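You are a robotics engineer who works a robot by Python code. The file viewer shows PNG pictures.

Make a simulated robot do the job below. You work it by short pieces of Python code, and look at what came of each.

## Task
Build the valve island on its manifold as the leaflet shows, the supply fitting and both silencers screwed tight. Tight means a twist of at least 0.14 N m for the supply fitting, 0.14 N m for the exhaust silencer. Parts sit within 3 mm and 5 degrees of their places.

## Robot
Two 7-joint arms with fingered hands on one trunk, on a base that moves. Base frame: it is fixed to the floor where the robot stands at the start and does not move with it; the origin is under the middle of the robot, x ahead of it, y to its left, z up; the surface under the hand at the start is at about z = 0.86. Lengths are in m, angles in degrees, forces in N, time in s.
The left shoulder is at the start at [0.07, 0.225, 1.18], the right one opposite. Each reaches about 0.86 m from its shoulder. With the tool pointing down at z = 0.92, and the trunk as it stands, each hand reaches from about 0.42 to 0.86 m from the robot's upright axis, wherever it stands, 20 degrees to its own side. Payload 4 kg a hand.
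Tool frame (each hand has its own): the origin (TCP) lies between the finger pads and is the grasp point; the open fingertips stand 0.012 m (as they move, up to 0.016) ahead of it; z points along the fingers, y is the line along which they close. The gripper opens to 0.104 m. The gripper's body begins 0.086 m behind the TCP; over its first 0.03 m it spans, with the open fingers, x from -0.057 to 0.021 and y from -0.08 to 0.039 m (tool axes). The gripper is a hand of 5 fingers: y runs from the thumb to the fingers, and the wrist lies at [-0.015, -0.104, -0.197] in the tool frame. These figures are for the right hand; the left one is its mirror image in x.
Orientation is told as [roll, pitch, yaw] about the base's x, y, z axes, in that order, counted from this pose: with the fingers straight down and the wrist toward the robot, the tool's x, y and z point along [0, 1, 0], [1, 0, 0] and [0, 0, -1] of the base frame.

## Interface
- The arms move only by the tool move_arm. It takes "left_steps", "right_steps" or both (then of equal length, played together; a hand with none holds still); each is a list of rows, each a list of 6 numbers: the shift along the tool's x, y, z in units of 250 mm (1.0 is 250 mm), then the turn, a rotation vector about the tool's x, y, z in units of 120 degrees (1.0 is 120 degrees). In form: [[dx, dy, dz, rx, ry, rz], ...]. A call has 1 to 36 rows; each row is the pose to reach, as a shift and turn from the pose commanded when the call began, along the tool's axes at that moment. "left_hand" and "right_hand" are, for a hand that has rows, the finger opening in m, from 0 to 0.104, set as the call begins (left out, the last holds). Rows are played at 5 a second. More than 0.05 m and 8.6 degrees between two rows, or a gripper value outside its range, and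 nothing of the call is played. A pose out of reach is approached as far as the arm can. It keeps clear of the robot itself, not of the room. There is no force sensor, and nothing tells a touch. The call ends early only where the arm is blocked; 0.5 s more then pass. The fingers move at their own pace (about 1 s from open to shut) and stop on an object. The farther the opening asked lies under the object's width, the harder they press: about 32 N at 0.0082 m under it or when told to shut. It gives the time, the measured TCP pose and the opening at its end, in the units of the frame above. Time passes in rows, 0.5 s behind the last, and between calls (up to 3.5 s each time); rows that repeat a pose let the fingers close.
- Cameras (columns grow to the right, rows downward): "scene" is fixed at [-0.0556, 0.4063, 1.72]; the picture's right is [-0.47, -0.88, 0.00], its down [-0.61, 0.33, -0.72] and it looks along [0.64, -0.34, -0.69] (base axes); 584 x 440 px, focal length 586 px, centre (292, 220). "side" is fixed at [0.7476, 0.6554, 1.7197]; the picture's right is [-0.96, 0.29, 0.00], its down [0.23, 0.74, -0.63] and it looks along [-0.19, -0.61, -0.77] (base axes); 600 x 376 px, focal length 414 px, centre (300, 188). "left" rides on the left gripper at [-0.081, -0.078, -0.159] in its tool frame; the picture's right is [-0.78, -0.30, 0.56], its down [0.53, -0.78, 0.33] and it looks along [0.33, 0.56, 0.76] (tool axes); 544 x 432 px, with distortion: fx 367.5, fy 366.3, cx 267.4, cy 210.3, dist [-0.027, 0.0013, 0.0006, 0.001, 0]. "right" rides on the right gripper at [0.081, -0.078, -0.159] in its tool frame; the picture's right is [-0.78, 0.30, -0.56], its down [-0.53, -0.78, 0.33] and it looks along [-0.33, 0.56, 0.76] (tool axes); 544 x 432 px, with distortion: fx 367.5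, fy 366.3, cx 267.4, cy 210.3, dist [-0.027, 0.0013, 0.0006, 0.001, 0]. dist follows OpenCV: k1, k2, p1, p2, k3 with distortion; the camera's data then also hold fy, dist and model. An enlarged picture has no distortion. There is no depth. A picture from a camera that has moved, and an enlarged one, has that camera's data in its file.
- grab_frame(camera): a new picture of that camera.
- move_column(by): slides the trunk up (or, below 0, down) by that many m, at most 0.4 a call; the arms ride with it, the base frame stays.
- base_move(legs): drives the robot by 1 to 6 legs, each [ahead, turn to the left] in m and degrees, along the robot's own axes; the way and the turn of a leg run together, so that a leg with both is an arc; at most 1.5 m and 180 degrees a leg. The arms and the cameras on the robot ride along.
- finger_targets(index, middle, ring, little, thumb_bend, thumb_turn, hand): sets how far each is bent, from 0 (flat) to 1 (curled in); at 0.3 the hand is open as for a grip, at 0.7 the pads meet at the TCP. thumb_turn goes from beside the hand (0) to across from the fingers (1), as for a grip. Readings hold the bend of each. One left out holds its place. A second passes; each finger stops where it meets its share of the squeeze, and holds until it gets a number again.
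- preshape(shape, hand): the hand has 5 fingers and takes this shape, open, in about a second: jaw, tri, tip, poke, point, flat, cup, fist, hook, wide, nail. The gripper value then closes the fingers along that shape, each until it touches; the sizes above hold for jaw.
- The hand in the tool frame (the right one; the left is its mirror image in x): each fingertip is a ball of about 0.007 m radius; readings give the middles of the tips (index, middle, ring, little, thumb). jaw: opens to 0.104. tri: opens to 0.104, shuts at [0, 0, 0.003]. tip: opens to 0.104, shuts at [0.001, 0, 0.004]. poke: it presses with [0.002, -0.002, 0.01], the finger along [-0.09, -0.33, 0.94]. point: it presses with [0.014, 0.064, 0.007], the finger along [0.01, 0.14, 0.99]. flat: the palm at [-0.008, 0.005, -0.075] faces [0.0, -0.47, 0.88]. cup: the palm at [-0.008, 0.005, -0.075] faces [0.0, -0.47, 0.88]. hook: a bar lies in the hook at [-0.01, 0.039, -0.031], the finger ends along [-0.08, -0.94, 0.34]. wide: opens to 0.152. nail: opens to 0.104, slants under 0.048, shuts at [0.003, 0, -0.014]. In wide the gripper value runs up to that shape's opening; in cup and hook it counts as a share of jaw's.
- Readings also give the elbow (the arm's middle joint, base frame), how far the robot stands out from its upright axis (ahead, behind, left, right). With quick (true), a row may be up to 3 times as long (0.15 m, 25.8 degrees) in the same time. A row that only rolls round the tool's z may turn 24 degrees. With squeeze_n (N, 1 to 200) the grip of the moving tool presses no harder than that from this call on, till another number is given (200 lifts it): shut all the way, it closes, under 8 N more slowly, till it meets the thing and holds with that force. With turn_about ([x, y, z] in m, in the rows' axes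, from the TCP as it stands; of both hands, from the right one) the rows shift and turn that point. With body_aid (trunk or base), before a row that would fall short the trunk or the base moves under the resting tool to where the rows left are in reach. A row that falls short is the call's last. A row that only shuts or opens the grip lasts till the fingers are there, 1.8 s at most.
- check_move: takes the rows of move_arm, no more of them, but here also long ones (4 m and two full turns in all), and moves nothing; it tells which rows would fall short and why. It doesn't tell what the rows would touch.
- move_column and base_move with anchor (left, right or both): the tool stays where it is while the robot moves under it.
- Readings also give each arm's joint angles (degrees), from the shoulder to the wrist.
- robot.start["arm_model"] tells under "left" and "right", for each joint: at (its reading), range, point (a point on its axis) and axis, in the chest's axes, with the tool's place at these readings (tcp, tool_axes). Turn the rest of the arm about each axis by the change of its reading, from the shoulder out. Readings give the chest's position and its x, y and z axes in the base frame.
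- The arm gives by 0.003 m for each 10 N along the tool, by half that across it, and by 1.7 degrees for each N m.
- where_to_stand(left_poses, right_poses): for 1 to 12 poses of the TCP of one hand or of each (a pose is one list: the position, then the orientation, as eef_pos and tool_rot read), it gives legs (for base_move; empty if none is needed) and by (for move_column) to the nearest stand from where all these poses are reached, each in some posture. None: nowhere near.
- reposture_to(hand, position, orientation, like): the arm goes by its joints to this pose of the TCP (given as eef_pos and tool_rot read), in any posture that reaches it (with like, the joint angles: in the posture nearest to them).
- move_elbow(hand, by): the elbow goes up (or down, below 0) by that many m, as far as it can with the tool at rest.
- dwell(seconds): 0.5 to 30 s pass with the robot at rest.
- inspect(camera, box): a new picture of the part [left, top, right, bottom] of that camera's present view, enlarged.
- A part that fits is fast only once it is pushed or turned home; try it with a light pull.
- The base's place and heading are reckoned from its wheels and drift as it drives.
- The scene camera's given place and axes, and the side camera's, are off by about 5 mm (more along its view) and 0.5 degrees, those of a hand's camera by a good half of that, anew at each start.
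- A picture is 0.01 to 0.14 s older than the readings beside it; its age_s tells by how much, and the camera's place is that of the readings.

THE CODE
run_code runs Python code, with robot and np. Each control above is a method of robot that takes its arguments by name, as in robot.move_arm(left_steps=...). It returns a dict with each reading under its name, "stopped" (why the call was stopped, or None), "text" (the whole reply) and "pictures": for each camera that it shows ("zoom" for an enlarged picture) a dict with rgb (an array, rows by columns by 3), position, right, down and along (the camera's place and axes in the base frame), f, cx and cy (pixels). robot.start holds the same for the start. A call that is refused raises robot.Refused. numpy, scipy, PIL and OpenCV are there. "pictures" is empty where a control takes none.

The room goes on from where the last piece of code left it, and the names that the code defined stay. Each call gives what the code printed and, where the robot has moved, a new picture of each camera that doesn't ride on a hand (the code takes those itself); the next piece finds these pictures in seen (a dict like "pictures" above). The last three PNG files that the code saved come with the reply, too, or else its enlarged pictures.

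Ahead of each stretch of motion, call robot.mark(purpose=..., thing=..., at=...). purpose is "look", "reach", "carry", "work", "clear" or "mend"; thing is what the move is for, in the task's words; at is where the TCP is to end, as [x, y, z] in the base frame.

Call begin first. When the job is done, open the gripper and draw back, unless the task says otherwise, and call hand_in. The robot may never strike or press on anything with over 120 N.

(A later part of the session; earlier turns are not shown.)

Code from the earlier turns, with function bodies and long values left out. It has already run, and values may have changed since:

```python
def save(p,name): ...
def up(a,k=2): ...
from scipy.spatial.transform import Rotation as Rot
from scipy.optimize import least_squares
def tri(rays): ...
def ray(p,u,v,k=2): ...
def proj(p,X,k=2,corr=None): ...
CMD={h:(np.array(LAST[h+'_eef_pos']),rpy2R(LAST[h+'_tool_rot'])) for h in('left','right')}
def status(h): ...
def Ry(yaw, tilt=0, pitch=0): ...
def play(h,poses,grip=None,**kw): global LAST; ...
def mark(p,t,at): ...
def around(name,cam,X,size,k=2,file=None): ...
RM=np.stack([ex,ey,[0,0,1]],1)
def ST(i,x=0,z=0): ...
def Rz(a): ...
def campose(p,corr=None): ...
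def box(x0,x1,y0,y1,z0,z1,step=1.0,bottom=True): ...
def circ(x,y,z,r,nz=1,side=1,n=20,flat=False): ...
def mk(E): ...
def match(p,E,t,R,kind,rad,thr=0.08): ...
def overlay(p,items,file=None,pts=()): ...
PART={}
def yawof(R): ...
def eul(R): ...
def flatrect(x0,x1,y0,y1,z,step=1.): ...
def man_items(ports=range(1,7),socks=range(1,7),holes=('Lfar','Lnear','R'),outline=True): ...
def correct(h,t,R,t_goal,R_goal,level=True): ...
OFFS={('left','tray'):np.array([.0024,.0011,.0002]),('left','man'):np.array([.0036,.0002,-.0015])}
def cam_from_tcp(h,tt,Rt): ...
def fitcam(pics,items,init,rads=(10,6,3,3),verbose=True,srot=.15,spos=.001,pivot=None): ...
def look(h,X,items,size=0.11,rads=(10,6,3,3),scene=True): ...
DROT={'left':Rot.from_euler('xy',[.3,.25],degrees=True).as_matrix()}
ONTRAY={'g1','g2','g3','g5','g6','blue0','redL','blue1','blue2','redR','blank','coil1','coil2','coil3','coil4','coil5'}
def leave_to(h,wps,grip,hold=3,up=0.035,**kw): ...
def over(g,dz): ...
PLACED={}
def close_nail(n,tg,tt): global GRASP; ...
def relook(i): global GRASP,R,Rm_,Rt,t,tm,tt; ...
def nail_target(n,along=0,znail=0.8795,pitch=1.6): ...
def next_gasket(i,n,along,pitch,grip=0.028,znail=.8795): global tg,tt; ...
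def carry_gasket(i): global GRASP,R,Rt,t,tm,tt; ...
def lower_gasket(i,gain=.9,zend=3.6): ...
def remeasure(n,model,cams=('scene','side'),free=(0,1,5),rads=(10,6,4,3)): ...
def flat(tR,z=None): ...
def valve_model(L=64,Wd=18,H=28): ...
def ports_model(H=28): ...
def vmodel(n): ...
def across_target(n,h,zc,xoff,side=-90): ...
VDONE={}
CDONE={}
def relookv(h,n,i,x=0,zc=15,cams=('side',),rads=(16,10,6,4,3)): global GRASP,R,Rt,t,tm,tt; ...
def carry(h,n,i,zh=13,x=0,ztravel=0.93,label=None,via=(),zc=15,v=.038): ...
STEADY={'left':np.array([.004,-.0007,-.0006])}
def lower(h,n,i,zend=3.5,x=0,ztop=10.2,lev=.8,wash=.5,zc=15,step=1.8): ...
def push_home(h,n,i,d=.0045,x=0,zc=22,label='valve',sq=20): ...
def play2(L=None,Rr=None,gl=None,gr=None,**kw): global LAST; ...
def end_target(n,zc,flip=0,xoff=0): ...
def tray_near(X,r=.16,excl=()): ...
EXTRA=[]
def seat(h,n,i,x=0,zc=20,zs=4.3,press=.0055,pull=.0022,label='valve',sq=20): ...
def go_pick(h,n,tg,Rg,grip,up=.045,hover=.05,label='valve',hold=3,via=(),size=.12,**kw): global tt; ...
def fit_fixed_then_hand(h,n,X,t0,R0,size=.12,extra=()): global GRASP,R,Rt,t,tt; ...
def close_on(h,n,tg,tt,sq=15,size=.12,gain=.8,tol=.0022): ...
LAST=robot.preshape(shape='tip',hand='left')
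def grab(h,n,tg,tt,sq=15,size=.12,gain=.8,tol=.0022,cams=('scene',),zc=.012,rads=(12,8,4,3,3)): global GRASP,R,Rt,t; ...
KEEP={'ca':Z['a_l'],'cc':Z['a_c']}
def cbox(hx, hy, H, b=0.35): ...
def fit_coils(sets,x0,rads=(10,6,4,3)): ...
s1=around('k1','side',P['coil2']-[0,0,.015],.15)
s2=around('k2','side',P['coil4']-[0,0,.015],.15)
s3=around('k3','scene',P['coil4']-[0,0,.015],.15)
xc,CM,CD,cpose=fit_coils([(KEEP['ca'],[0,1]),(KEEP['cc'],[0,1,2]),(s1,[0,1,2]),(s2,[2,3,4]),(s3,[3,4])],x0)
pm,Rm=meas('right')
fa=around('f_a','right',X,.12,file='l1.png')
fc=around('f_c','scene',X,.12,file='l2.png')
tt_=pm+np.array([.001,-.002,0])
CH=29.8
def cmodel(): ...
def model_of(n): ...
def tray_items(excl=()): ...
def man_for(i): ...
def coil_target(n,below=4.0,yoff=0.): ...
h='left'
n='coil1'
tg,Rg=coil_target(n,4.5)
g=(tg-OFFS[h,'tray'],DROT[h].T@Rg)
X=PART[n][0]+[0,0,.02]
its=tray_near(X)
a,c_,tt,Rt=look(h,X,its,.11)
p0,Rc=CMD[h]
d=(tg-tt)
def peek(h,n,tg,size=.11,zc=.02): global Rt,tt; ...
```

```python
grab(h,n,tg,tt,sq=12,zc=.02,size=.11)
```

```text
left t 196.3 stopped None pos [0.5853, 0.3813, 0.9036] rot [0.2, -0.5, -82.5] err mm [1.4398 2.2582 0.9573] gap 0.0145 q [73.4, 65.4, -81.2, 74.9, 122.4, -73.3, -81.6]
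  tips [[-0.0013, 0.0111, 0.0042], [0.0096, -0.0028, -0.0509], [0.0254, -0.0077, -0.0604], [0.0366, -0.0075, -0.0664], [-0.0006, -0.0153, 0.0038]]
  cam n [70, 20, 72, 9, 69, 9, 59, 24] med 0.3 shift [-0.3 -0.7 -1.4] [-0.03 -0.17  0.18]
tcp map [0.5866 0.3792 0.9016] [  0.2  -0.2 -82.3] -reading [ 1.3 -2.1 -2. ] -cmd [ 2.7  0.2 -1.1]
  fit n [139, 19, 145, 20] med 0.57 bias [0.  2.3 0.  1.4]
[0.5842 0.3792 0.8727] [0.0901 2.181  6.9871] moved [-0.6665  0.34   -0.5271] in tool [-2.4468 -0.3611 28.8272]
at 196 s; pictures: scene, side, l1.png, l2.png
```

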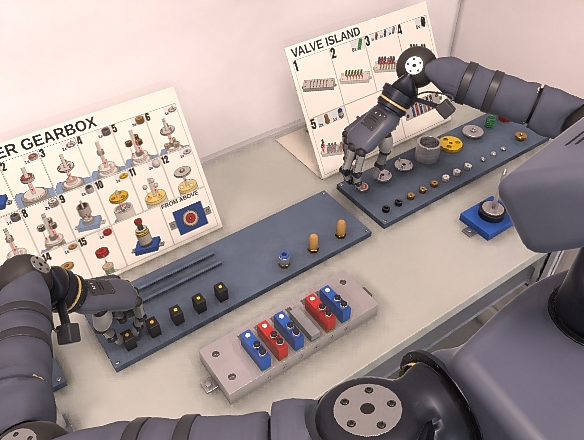

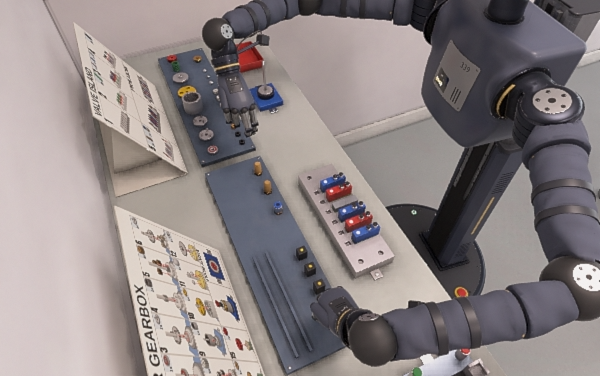

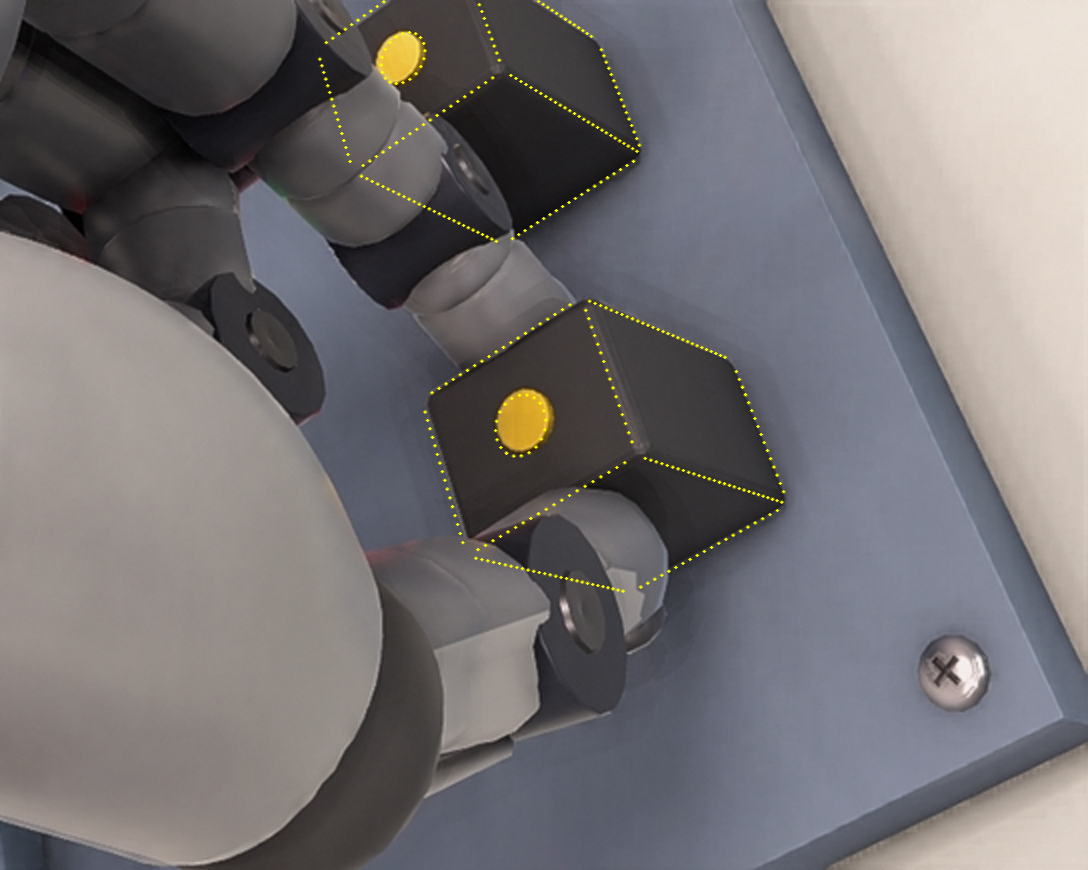

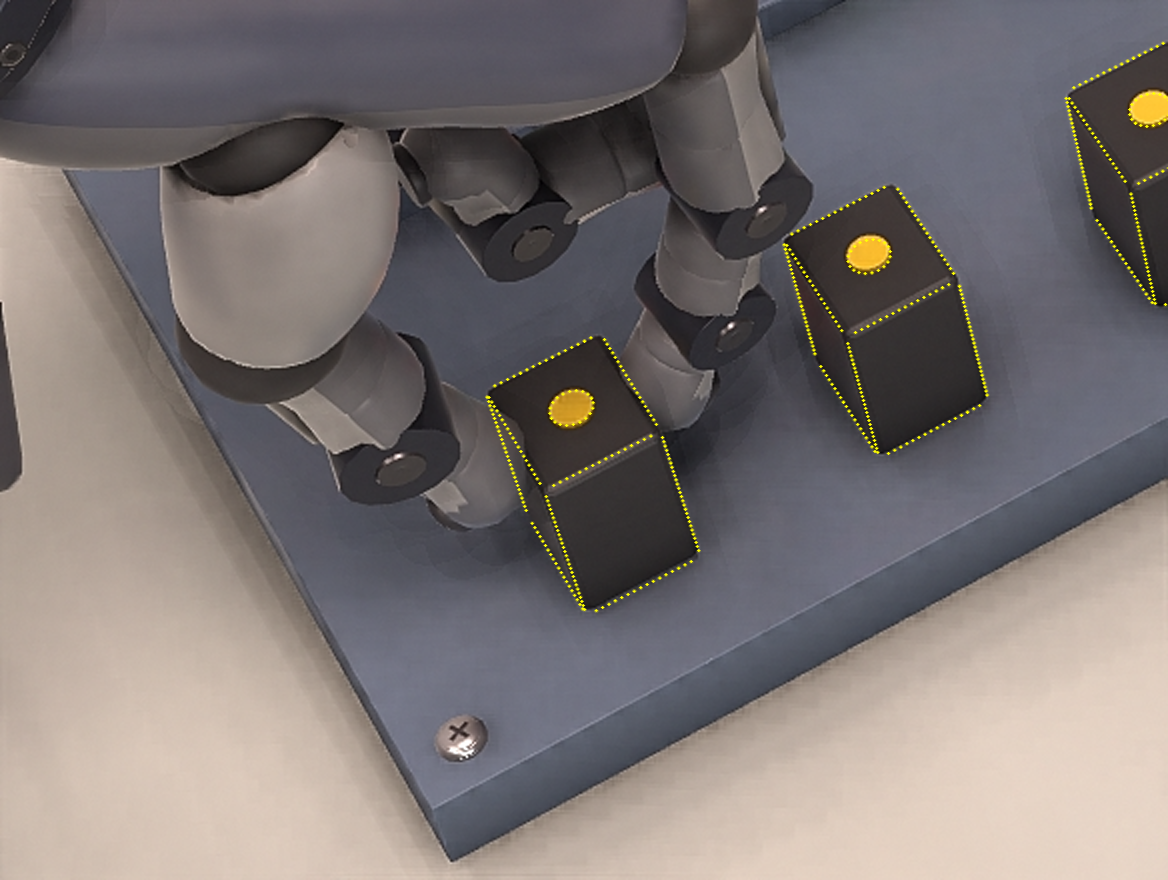

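```python
def sil(p,Ein,r,t,R):
    """outline of a box with rounded edges, as seen in picture p (part frame, same layout as the other models)"""
    o=R.T@(campose(p)[0]-t); v=o-Ein[:,:3]; f1=np.sum(Ein[:,6:9]*v,1)>0; f2=np.sum(Ein[:,9:12]*v,1)>0
    E=Ein[f1^f2].copy(); v=v[f1^f2]; nn=np.cross(E[:,3:6],v); nn/=np.linalg.norm(nn,axis=1,keepdims=True)
    nn*=np.sign(np.sum(nn*(E[:,6:9]+E[:,9:12]),1))[:,None]; E[:,:3]+=r*nn; return E,nn
def cin(hx,hy,H,r): return mk(box(-10,10,-8,8,1,29,step=.8))*np.array([(hx-r)/10,(hy-r)/8,(H-2*r)/28]+[1]*9)+np.array([0,0,(r-(H-2*r)/28)/1000]+[0]*9)
def cal_coil(sets,x0,rads=(5,3,3)):
    x=np.array(x0,float)
    pose=lambda x,j:(np.array([x[7+3*j],x[8+3*j],x[4]])/1000,Rz(x[9+3*j]))
    for rad in rads:
        M=[]
        for p,js in sets:
            for j in js:
                t0,R0=pose(x,j)
                mf=lambda y,p=p,t0=t0,R0=R0:sil(p,cin(*y[:4]),y[3]/1000,t0,R0)[0]
                df=lambda y:mk(circ(0,0,y[5],y[6],flat=True))
                for kind,f in (('rgb',mf),('yellow',df)):
                    i,q,n_=match(p,f(x),t0,R0,kind,rad*(1 if p['cam']=='left' else .7),thr=.06); M.append((p,j,f,i,q,n_))
        res=lambda y:np.concatenate([np.sum((proj(p,pose(y,j)[0]+f(y)[i,:3]@pose(y,j)[1].T,1)-q)*n_,1) for p,j,f,i,q,n_ in M if len(i)]+[(y-x0)*.1])
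        s=least_squares(res,x,loss='cauchy',f_scale=.5); x=s.x
    print(np.round(x,2),np.median(abs(s.fun))); return x,pose
x0=[11,9,30,1.,873.,30.5,3.]+list(xc[5:])
xr,rpose=cal_coil([(KEEP['ca'],[0,1]),(KEEP['cc'],[0,1,2]),(s1,[0,1,2]),(s2,[2,3,4]),(s3,[3,4])],x0)
```

```text
[ 11.15   9.04  30.65   2.39 872.34  31.34   3.48 584.89 378.75   7.59 590.77 334.07   7.64 596.77 289.49   7.72 602.68 244.87   7.51 608.54 200.24   7.66] 0.214569086650494
at 196 s; pictures: none, as the robot has not moved
```

```python
CIN=cin(*xr[:4]); CRAD=xr[3]/1000; CD=mk(circ(0,0,xr[5],xr[6],flat=True)); CH=xr[2]
def CSIL(p,t,R): return sil(p,CIN,CRAD,t,R)[0]
def cmodel(): return [(CSIL,'rgb'),(CD,'yellow')]
for j in range(5): PART[f'coil{j+1}']=rpose(xr,j)
ev=lambda E,p,t,R:E(p,t,R) if callable(E) else E
def fitpart(pics,parts,t,R,rads=(14,8,4,2,2),free=range(6),prior=(0.005,5),verbose=True):
    free=list(free); t0,R0=t.copy(),R.copy(); nf=len(free)
    for rad in rads:
        M=[]
        for p in pics:
            for E,k in parts:
                E=ev(E,p,t,R); M.append((p,E,k)+match(p,E,t,R,k,max(2,rad*(1 if p['cam'] in('left','right') else .6))))
        def ap(x):
            y=np.zeros(6);y[free]=x[:nf]; return t+y[:3],Rot.from_rotvec(y[3:]).as_matrix()@R
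        def res(x):
            tt,RR=ap(x)
            return np.concatenate([np.sum((proj(p,tt+E[i,:3]@RR.T,1)-q)*n,1)+(0 if k=='rgb' else x[nf+j]*1000) for j,(p,E,k,i,q,n) in enumerate(M)]+[x[nf:]*1000,(tt-t0)/prior[0]*.5,np.degrees(Rot.from_matrix(RR@R0.T).as_rotvec())/prior[1]*.5])
        s=least_squares(res,np.zeros(nf+len(M)),loss='cauchy',f_scale=max(.5,rad/5),x_scale=1e-3); t,R=ap(s.x)
    if verbose: print('  fit n',[len(m[3]) for m in M],'med',np.round(np.median(abs(s.fun)),2),'bias',np.round(s.x[nf:]*1000,1))
    return t,R
_fitcam=fitcam; _overlay=overlay
def fitcam(pics,items,init,**kw):
    pp={'pose':init}; return _fitcam(pics,[(ev(E,pp,t,R),k,t,R) for E,k,t,R in items],init,**kw)
def overlay(p,items,file=None,pts=()): return _overlay(p,[(ev(E,p,t,R),k,t,R) for E,k,t,R in items],file,pts)
X=PART[n][0]+[0,0,.02]; a,c_,tt,Rt=look(h,X,tray_near(X),.11)
t,R=fitpart([a,c_],cmodel(),*PART[n],rads=(8,4,3,3)); GRASP=(Rt.T@(t-tt),Rt.T@R); print(t,eul(R),'moved',(t-PART[n][0])*1000,'in tool',GRASP[0]*1000)
SX=45.2
carry('left',n,6,x=SX+1.2,zh=14,ztravel=.935,label='coil',zc=22)
```

```text
cam n [64, 20, 72, 9, 71, 9, 65, 23] med 0.14 shift [-0.  -0.7 -0.9] [ 0.07 -0.03  0.1 ]
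tcp map [0.5868 0.379  0.9016] [  0.   -0.1 -82.4] -reading [ 1.5 -2.3 -2. ] -cmd [ 2.9 -0.  -1. ]
  fit n [125, 20, 104, 20] med 0.26 bias [-0.  -0.6  0.   0. ]
[0.5843 0.3792 0.8728] [-0.4199 -0.3825  7.2911] moved [-0.5634  0.4198  0.504 ] in tool [-2.4216 -0.5078 28.7715]
left t 200.0 stopped None pos [0.525, 0.0473, 0.9342] rot [-0.2, 0.3, -82.1] err mm [ 3.4583  1.2657 -0.6517] gap 0.0145 q [81.0, 41.6, -88.6, 108.6, 93.5, -52.6, -19.0]
  tips [[-0.0013, 0.0111, 0.0042], [0.0075, -0.0022, -0.0581], [0.0243, -0.0052, -0.0647], [0.0363, -0.0062, -0.0706], [-0.0004, -0.0148, 0.0021]]
  cam n [24, 30, 16, 89, 110, 20, 113, 158, 20, 49, 30, 66, 249, 208, 270, 20, 183, 261, 20, 75, 30, 35, 78, 115] med 0.48 shift [-1.   0.3  0.4] [ 0.08 -0.13 -0.08]
tcp map [0.526  0.0457 0.933 ] [ -0.3   0.7 -82.2] -reading [ 1.  -1.6 -1.2] -cmd [ 4.5 -0.3 -1.9]
  fit n [119, 20, 105, 20, 124, 16] med 0.3 bias [ 0.  -0.9 -0.   0.   0.   0.3]
part [0.5238 0.0465 0.9042] [ 1.0018 -0.2844  7.9939] in tool [-1.994  -0.6792 28.7905] change [ 0.4276 -0.1714  0.019 ] [ 0.628   0.1965 -0.4938]
loc [ 1.6913  1.1092 14.2007] [ 1.0018 -0.2844  0.561 ]
  fit n [106, 20, 125, 17] med 0.2 bias [ 0.  -0.2  0.   0.1]
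fixed cams only [ 1.6573  1.1367 14.229 ] [ 1.2809 -0.039   0.6277]
at 200 s; pictures: scene, side, l1.png, l2.png, l3.png
```

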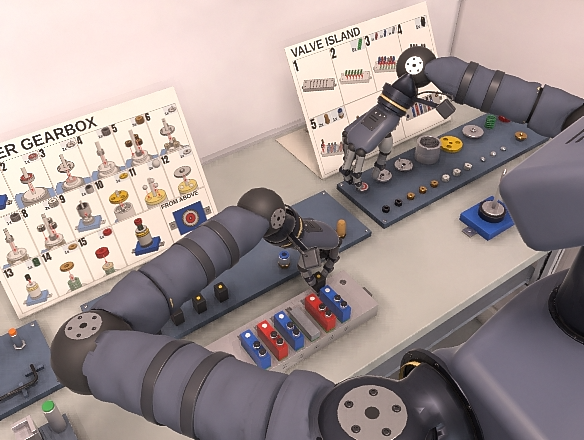

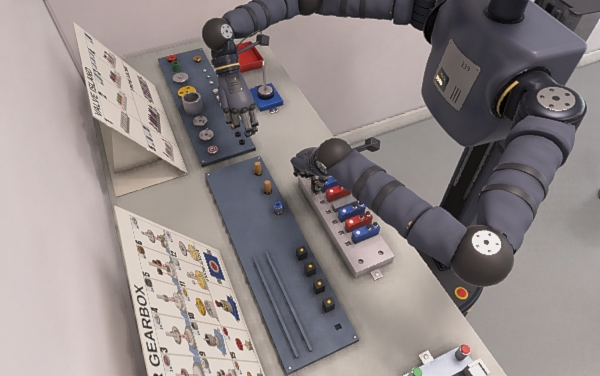

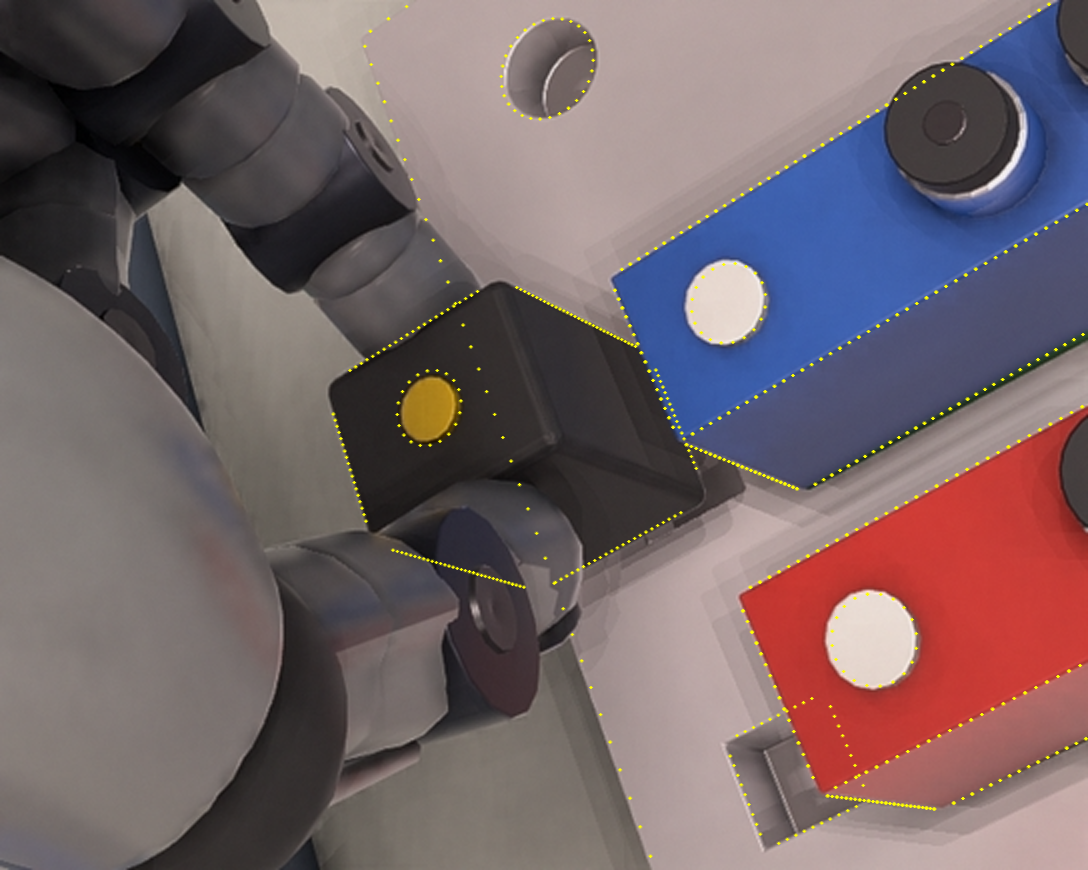

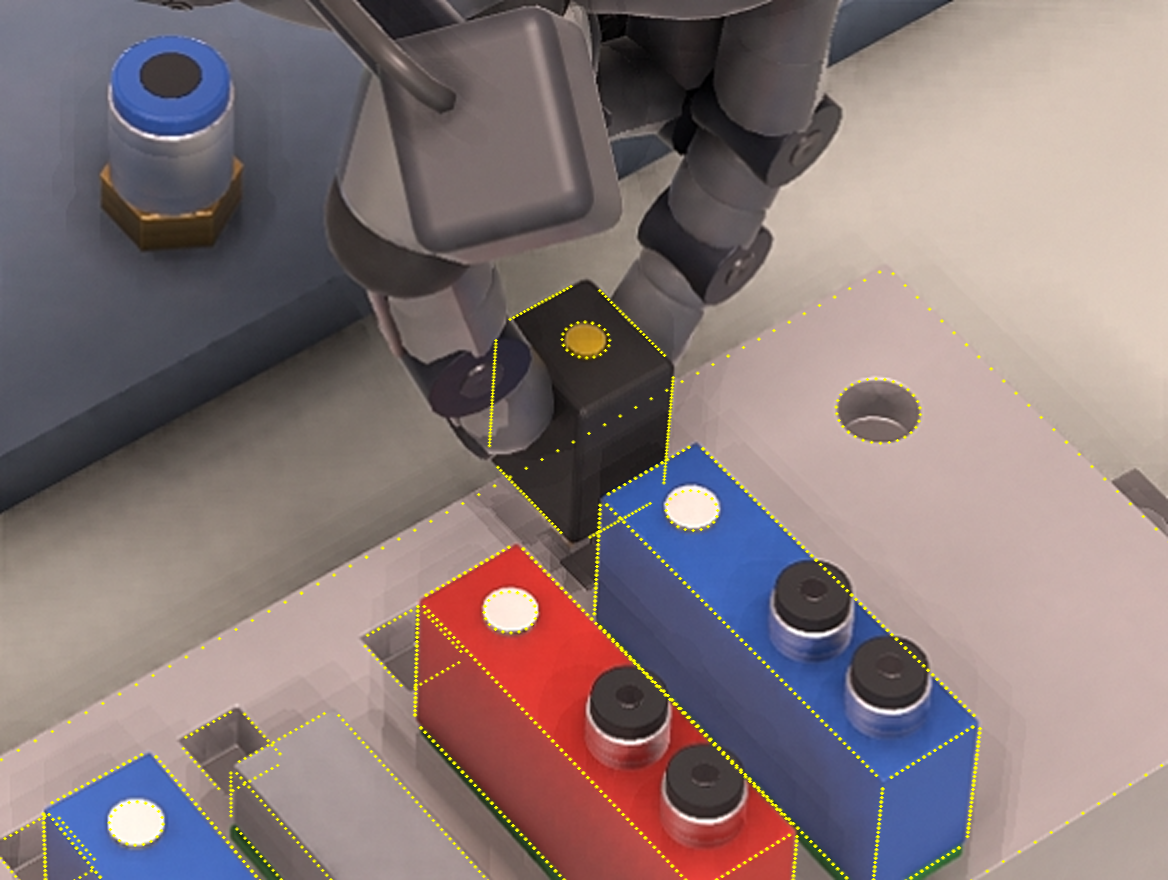

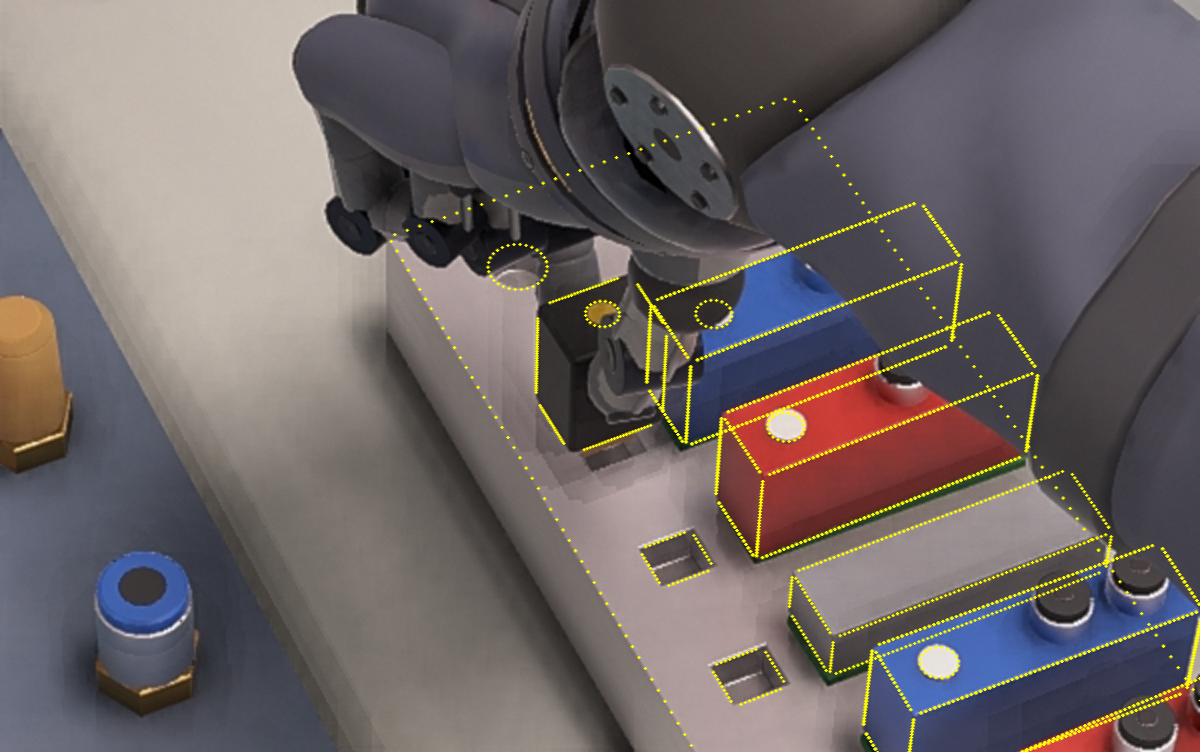

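```python
t1,R1=PART['coil1']; pk=around('pk','side',t1,.06)
overlay(pk,[(mk(flatrect(-6,6,-5.5,5.5,.6)),'dark',t1,R1),(mk(flatrect(-11,11,-9,9,.6)),'dark',t1,R1)],'l1.png')
pk2=around('pk2','side',ST(6,SX,8),.06,file='l2.png')
pk3=around('pk3','left',ST(6,SX,4),.05); save(np.clip(up(pk3['rgb']).astype(float)*1.8,0,255).astype(np.uint8),'l3.png')
```

```text
at 200 s; pictures: l1.png, l2.png, l3.png
```

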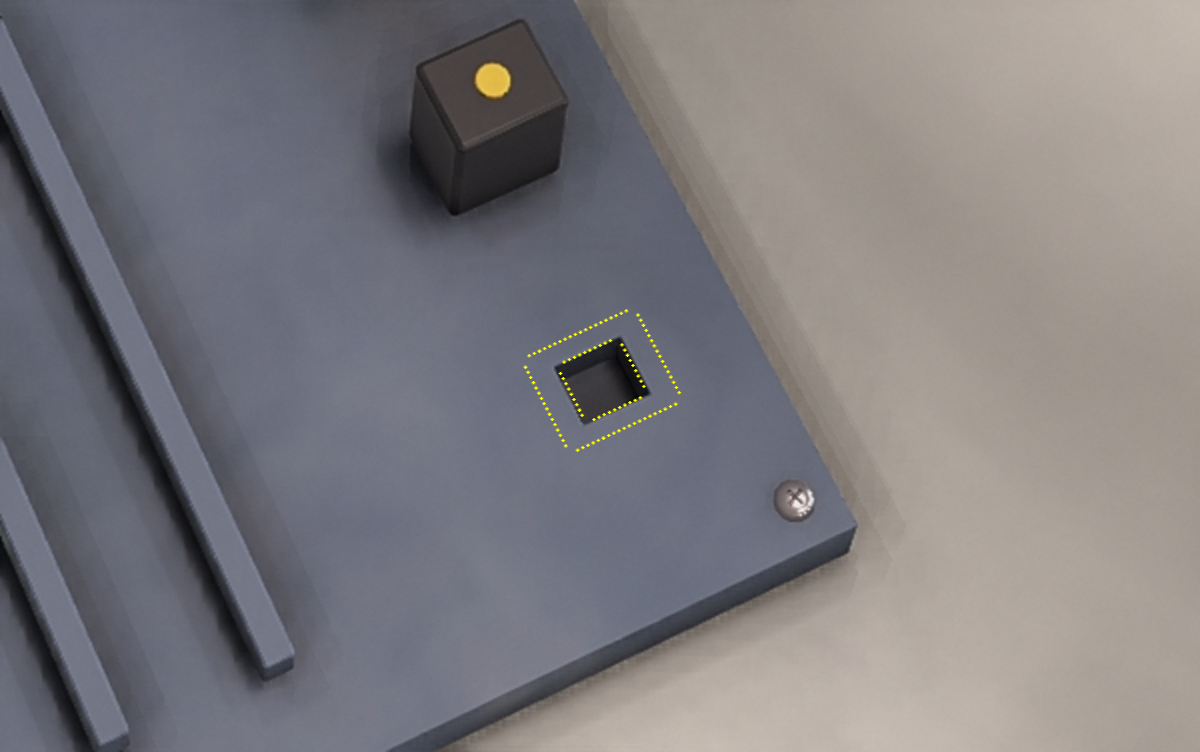

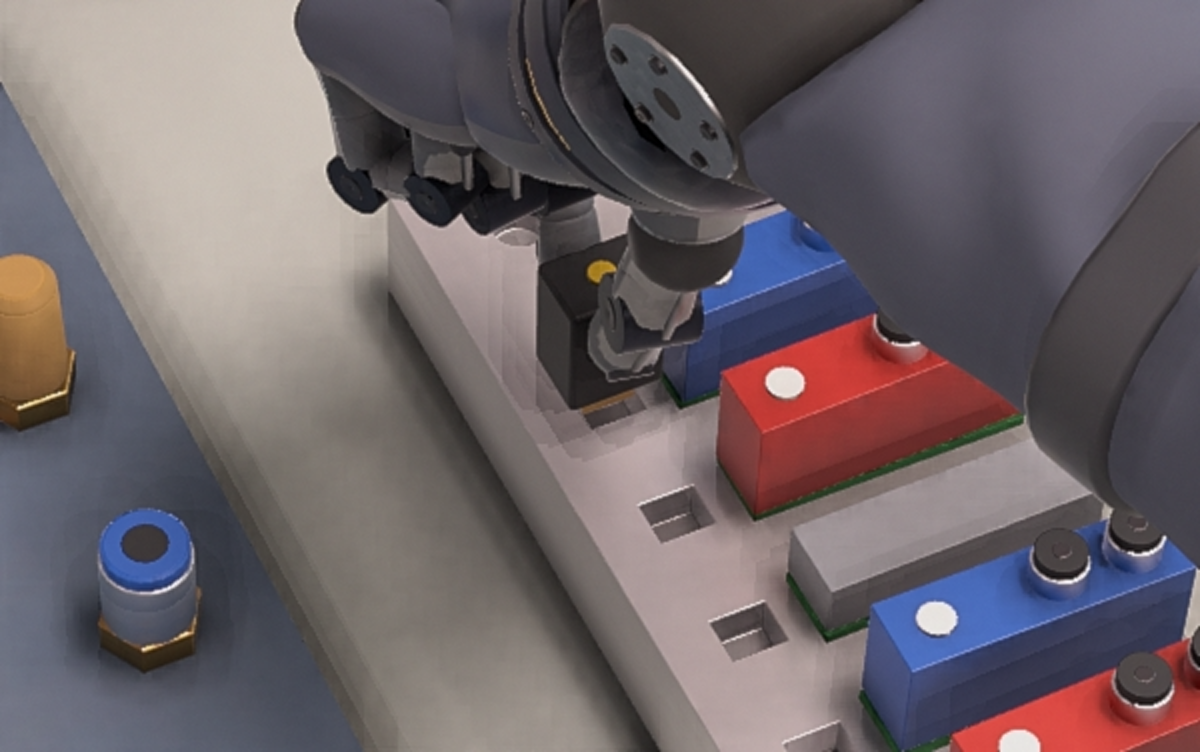

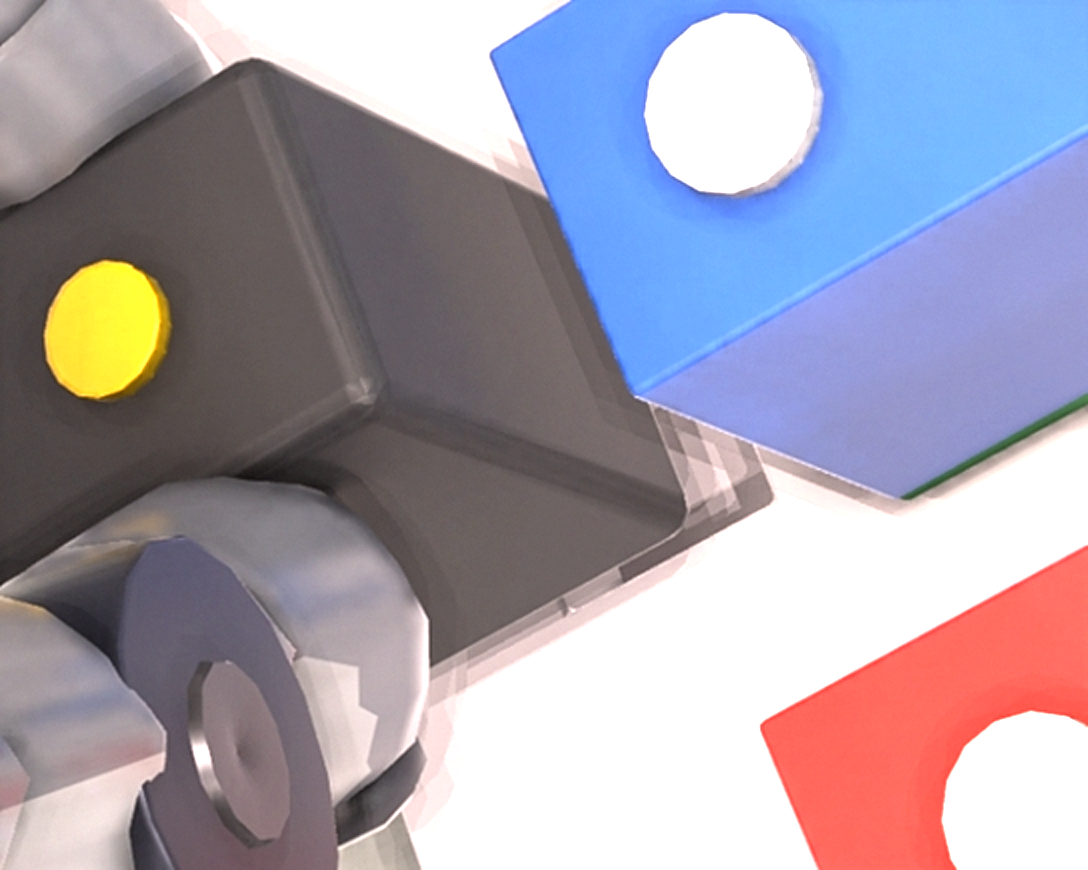

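```python
for u,v in [(583,413),(634,392)]:
    o,d=ray(pk2,u,v); o=R.T@(o-t); d=R.T@d; print((o+d*(.005-o[1])/d[1])*1000)
STEADY['left']=np.array([.0038,-.0007,-.0006])
lower('left',n,6,zend=5.5,x=SX,wash=.4,zc=22,ztop=10.3,lev=1.)
```

```text
[ 5.9879  5.     -5.8203]
[-5.9751  5.     -5.0911]
left t 201.3 stopped None pos [0.5233, 0.0458, 0.9274] rot [-0.4, -0.8, -82.5] err mm [4.1448 0.5877 1.2462] gap 0.0145 q [79.4, 42.0, -88.5, 108.5, 93.6, -51.2, -20.6]
  tips [[-0.0013, 0.0111, 0.0042], [0.0075, -0.0022, -0.0581], [0.0243, -0.0052, -0.0647], [0.0363, -0.0062, -0.0706], [-0.0004, -0.0148, 0.0021]]
  cam n [23, 30, 17, 96, 123, 20, 114, 161, 20, 50, 30, 61, 246, 208, 310, 20, 179, 247, 20, 72, 30, 33, 81, 114] med 0.45 shift [-0.9  1.  -1.2] [ 0.1  -0.29 -0.11]
tcp map [0.5241 0.045  0.9247] [ -0.3  -0.4 -82.6] -reading [ 0.8 -0.8 -2.7] -cmd [ 5.  -0.2 -1.5]
  fit n [92, 20, 92, 20, 120, 20] med 0.34 bias [-0.  -0.8 -0.   0.   0.   0.1]
part [0.5212 0.0453 0.8957] [0.4237 1.482  7.7934] in tool [-2.6844 -0.8019 28.9397] change [-0.6904 -0.1226  0.1492] [ 0.51   -1.7207 -0.2334]
loc [0.2083 0.2462 5.7414] [0.4237 1.482  0.3604]
  fit n [92, 20, 121, 20] med 0.2 bias [ 0.  -0.1  0.  -0. ]
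fixed cams only [0.1597 0.0645 5.7919] [0.1873 1.6842 0.2973]
at 201 s; pictures: scene, side, l1.png, l2.png, l3.png
```

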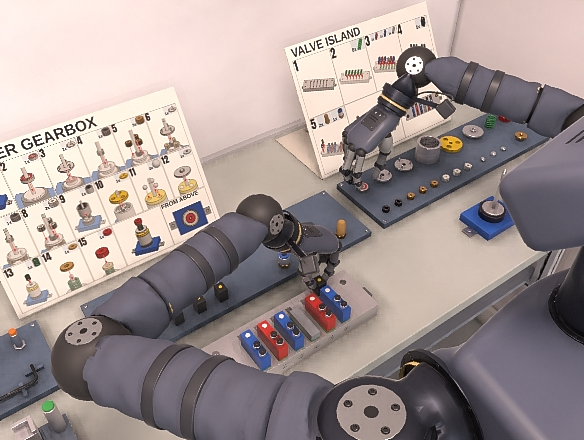

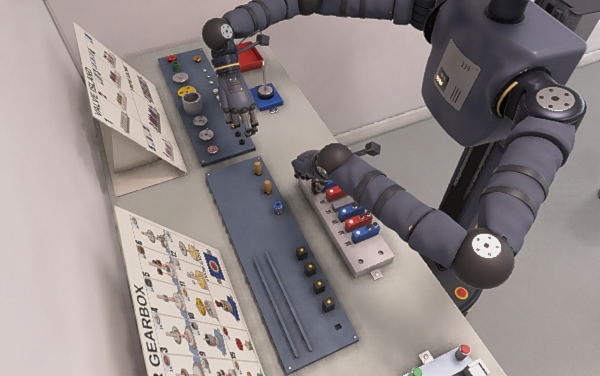

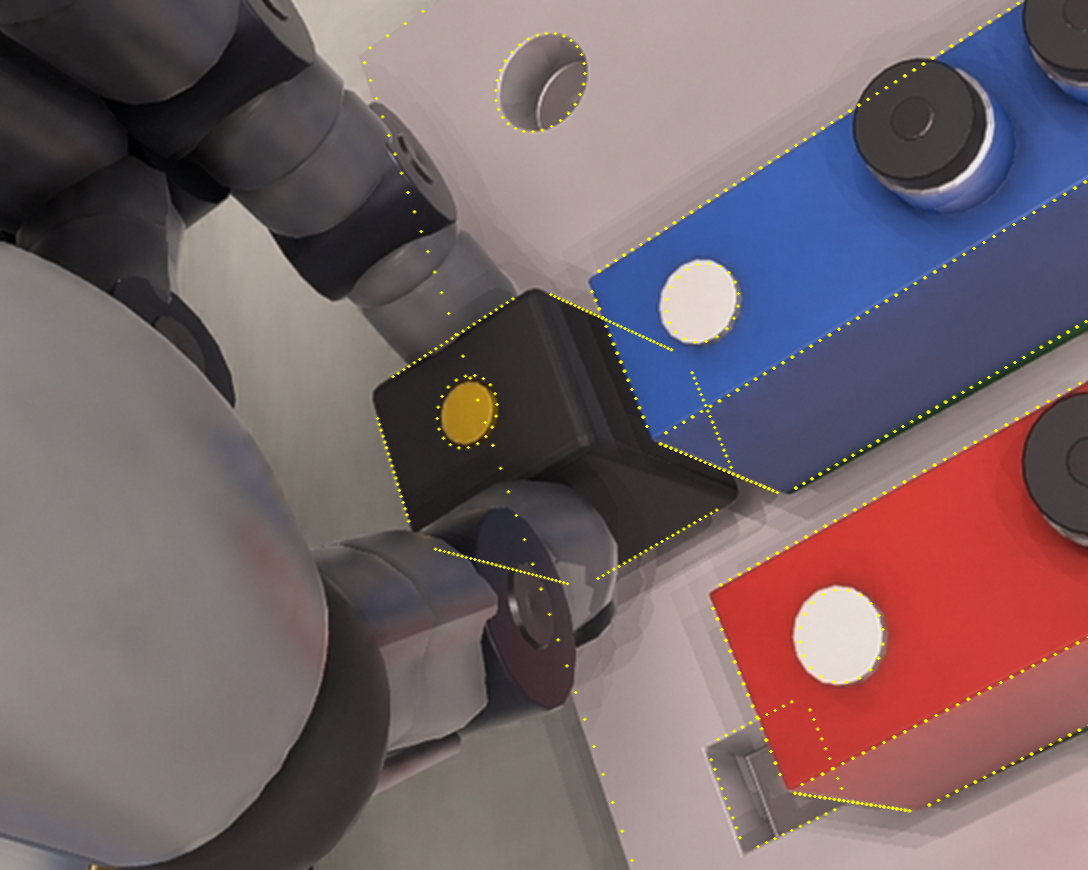

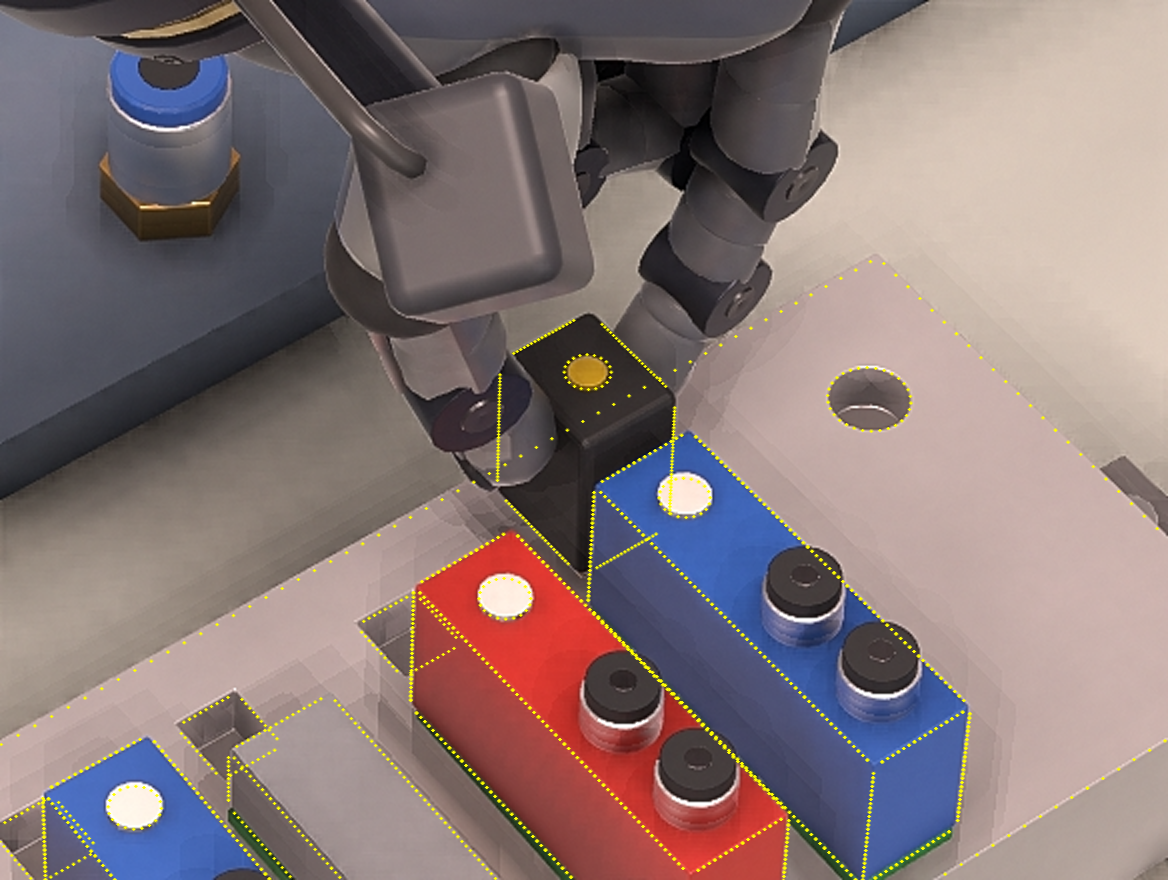

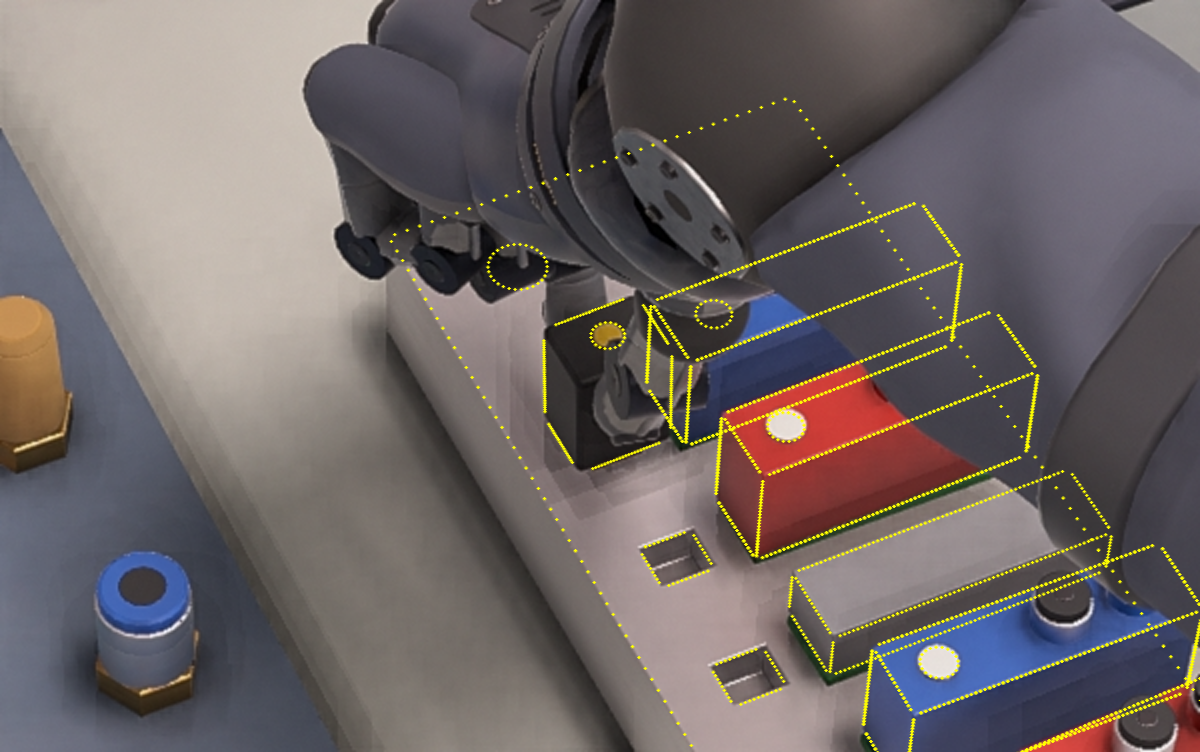

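```python
p0,Rc=CMD[h]; d=RM@np.array([-.0007,0,0])
play(h,[(p0+d*min(1,f*2)+[0,0,-.0045*f],Rc) for f in (.33,.66,1)]); status(h); relookv(h,n,6,SX,22)
```

```text
left t 202.2 stopped None pos [0.5218, 0.0469, 0.9224] rot [-0.4, -0.9, -82.5] err mm [3.3389 1.7782 0.7462] gap 0.0145 q [79.0, 42.1, -88.6, 108.5, 93.3, -50.9, -20.7]
  tips [[-0.0013, 0.0111, 0.0042], [0.0075, -0.0022, -0.0581], [0.0243, -0.0052, -0.0647], [0.0363, -0.0062, -0.0706], [-0.0004, -0.0148, 0.0021]]
  cam n [23, 30, 18, 92, 118, 20, 111, 157, 20, 50, 30, 61, 246, 205, 311, 20, 168, 269, 20, 86, 30, 26, 85, 159] med 0.44 shift [0.  0.  0.6] [ 0.15 -0.13 -0.18]
tcp map [0.5233 0.0454 0.9211] [ -0.5  -0.4 -82.7] -reading [ 1.5 -1.5 -1.3] -cmd [ 4.8  0.3 -0.5]
  fit n [89, 20, 91, 20, 117, 20] med 0.42 bias [ 0.  -1.1 -0.   0.2  0.   0.1]
part [0.5207 0.0455 0.8921] [0.1732 1.1836 7.4693] in tool [-2.3838 -0.6003 29.0282] change [0.3006 0.2016 0.0886] [-0.2149  0.4531  0.2565]
loc [-0.3211  0.5241  2.1085] [0.1732 1.1836 0.0363]
  fit n [90, 20, 119, 20] med 0.24 bias [-0.  0.  0. -0.]
fixed cams only [-0.2888  0.2992  2.25  ] [-0.2122  1.2127 -0.1003]
at 202 s; pictures: scene, side, l1.png, l2.png, l3.png
```

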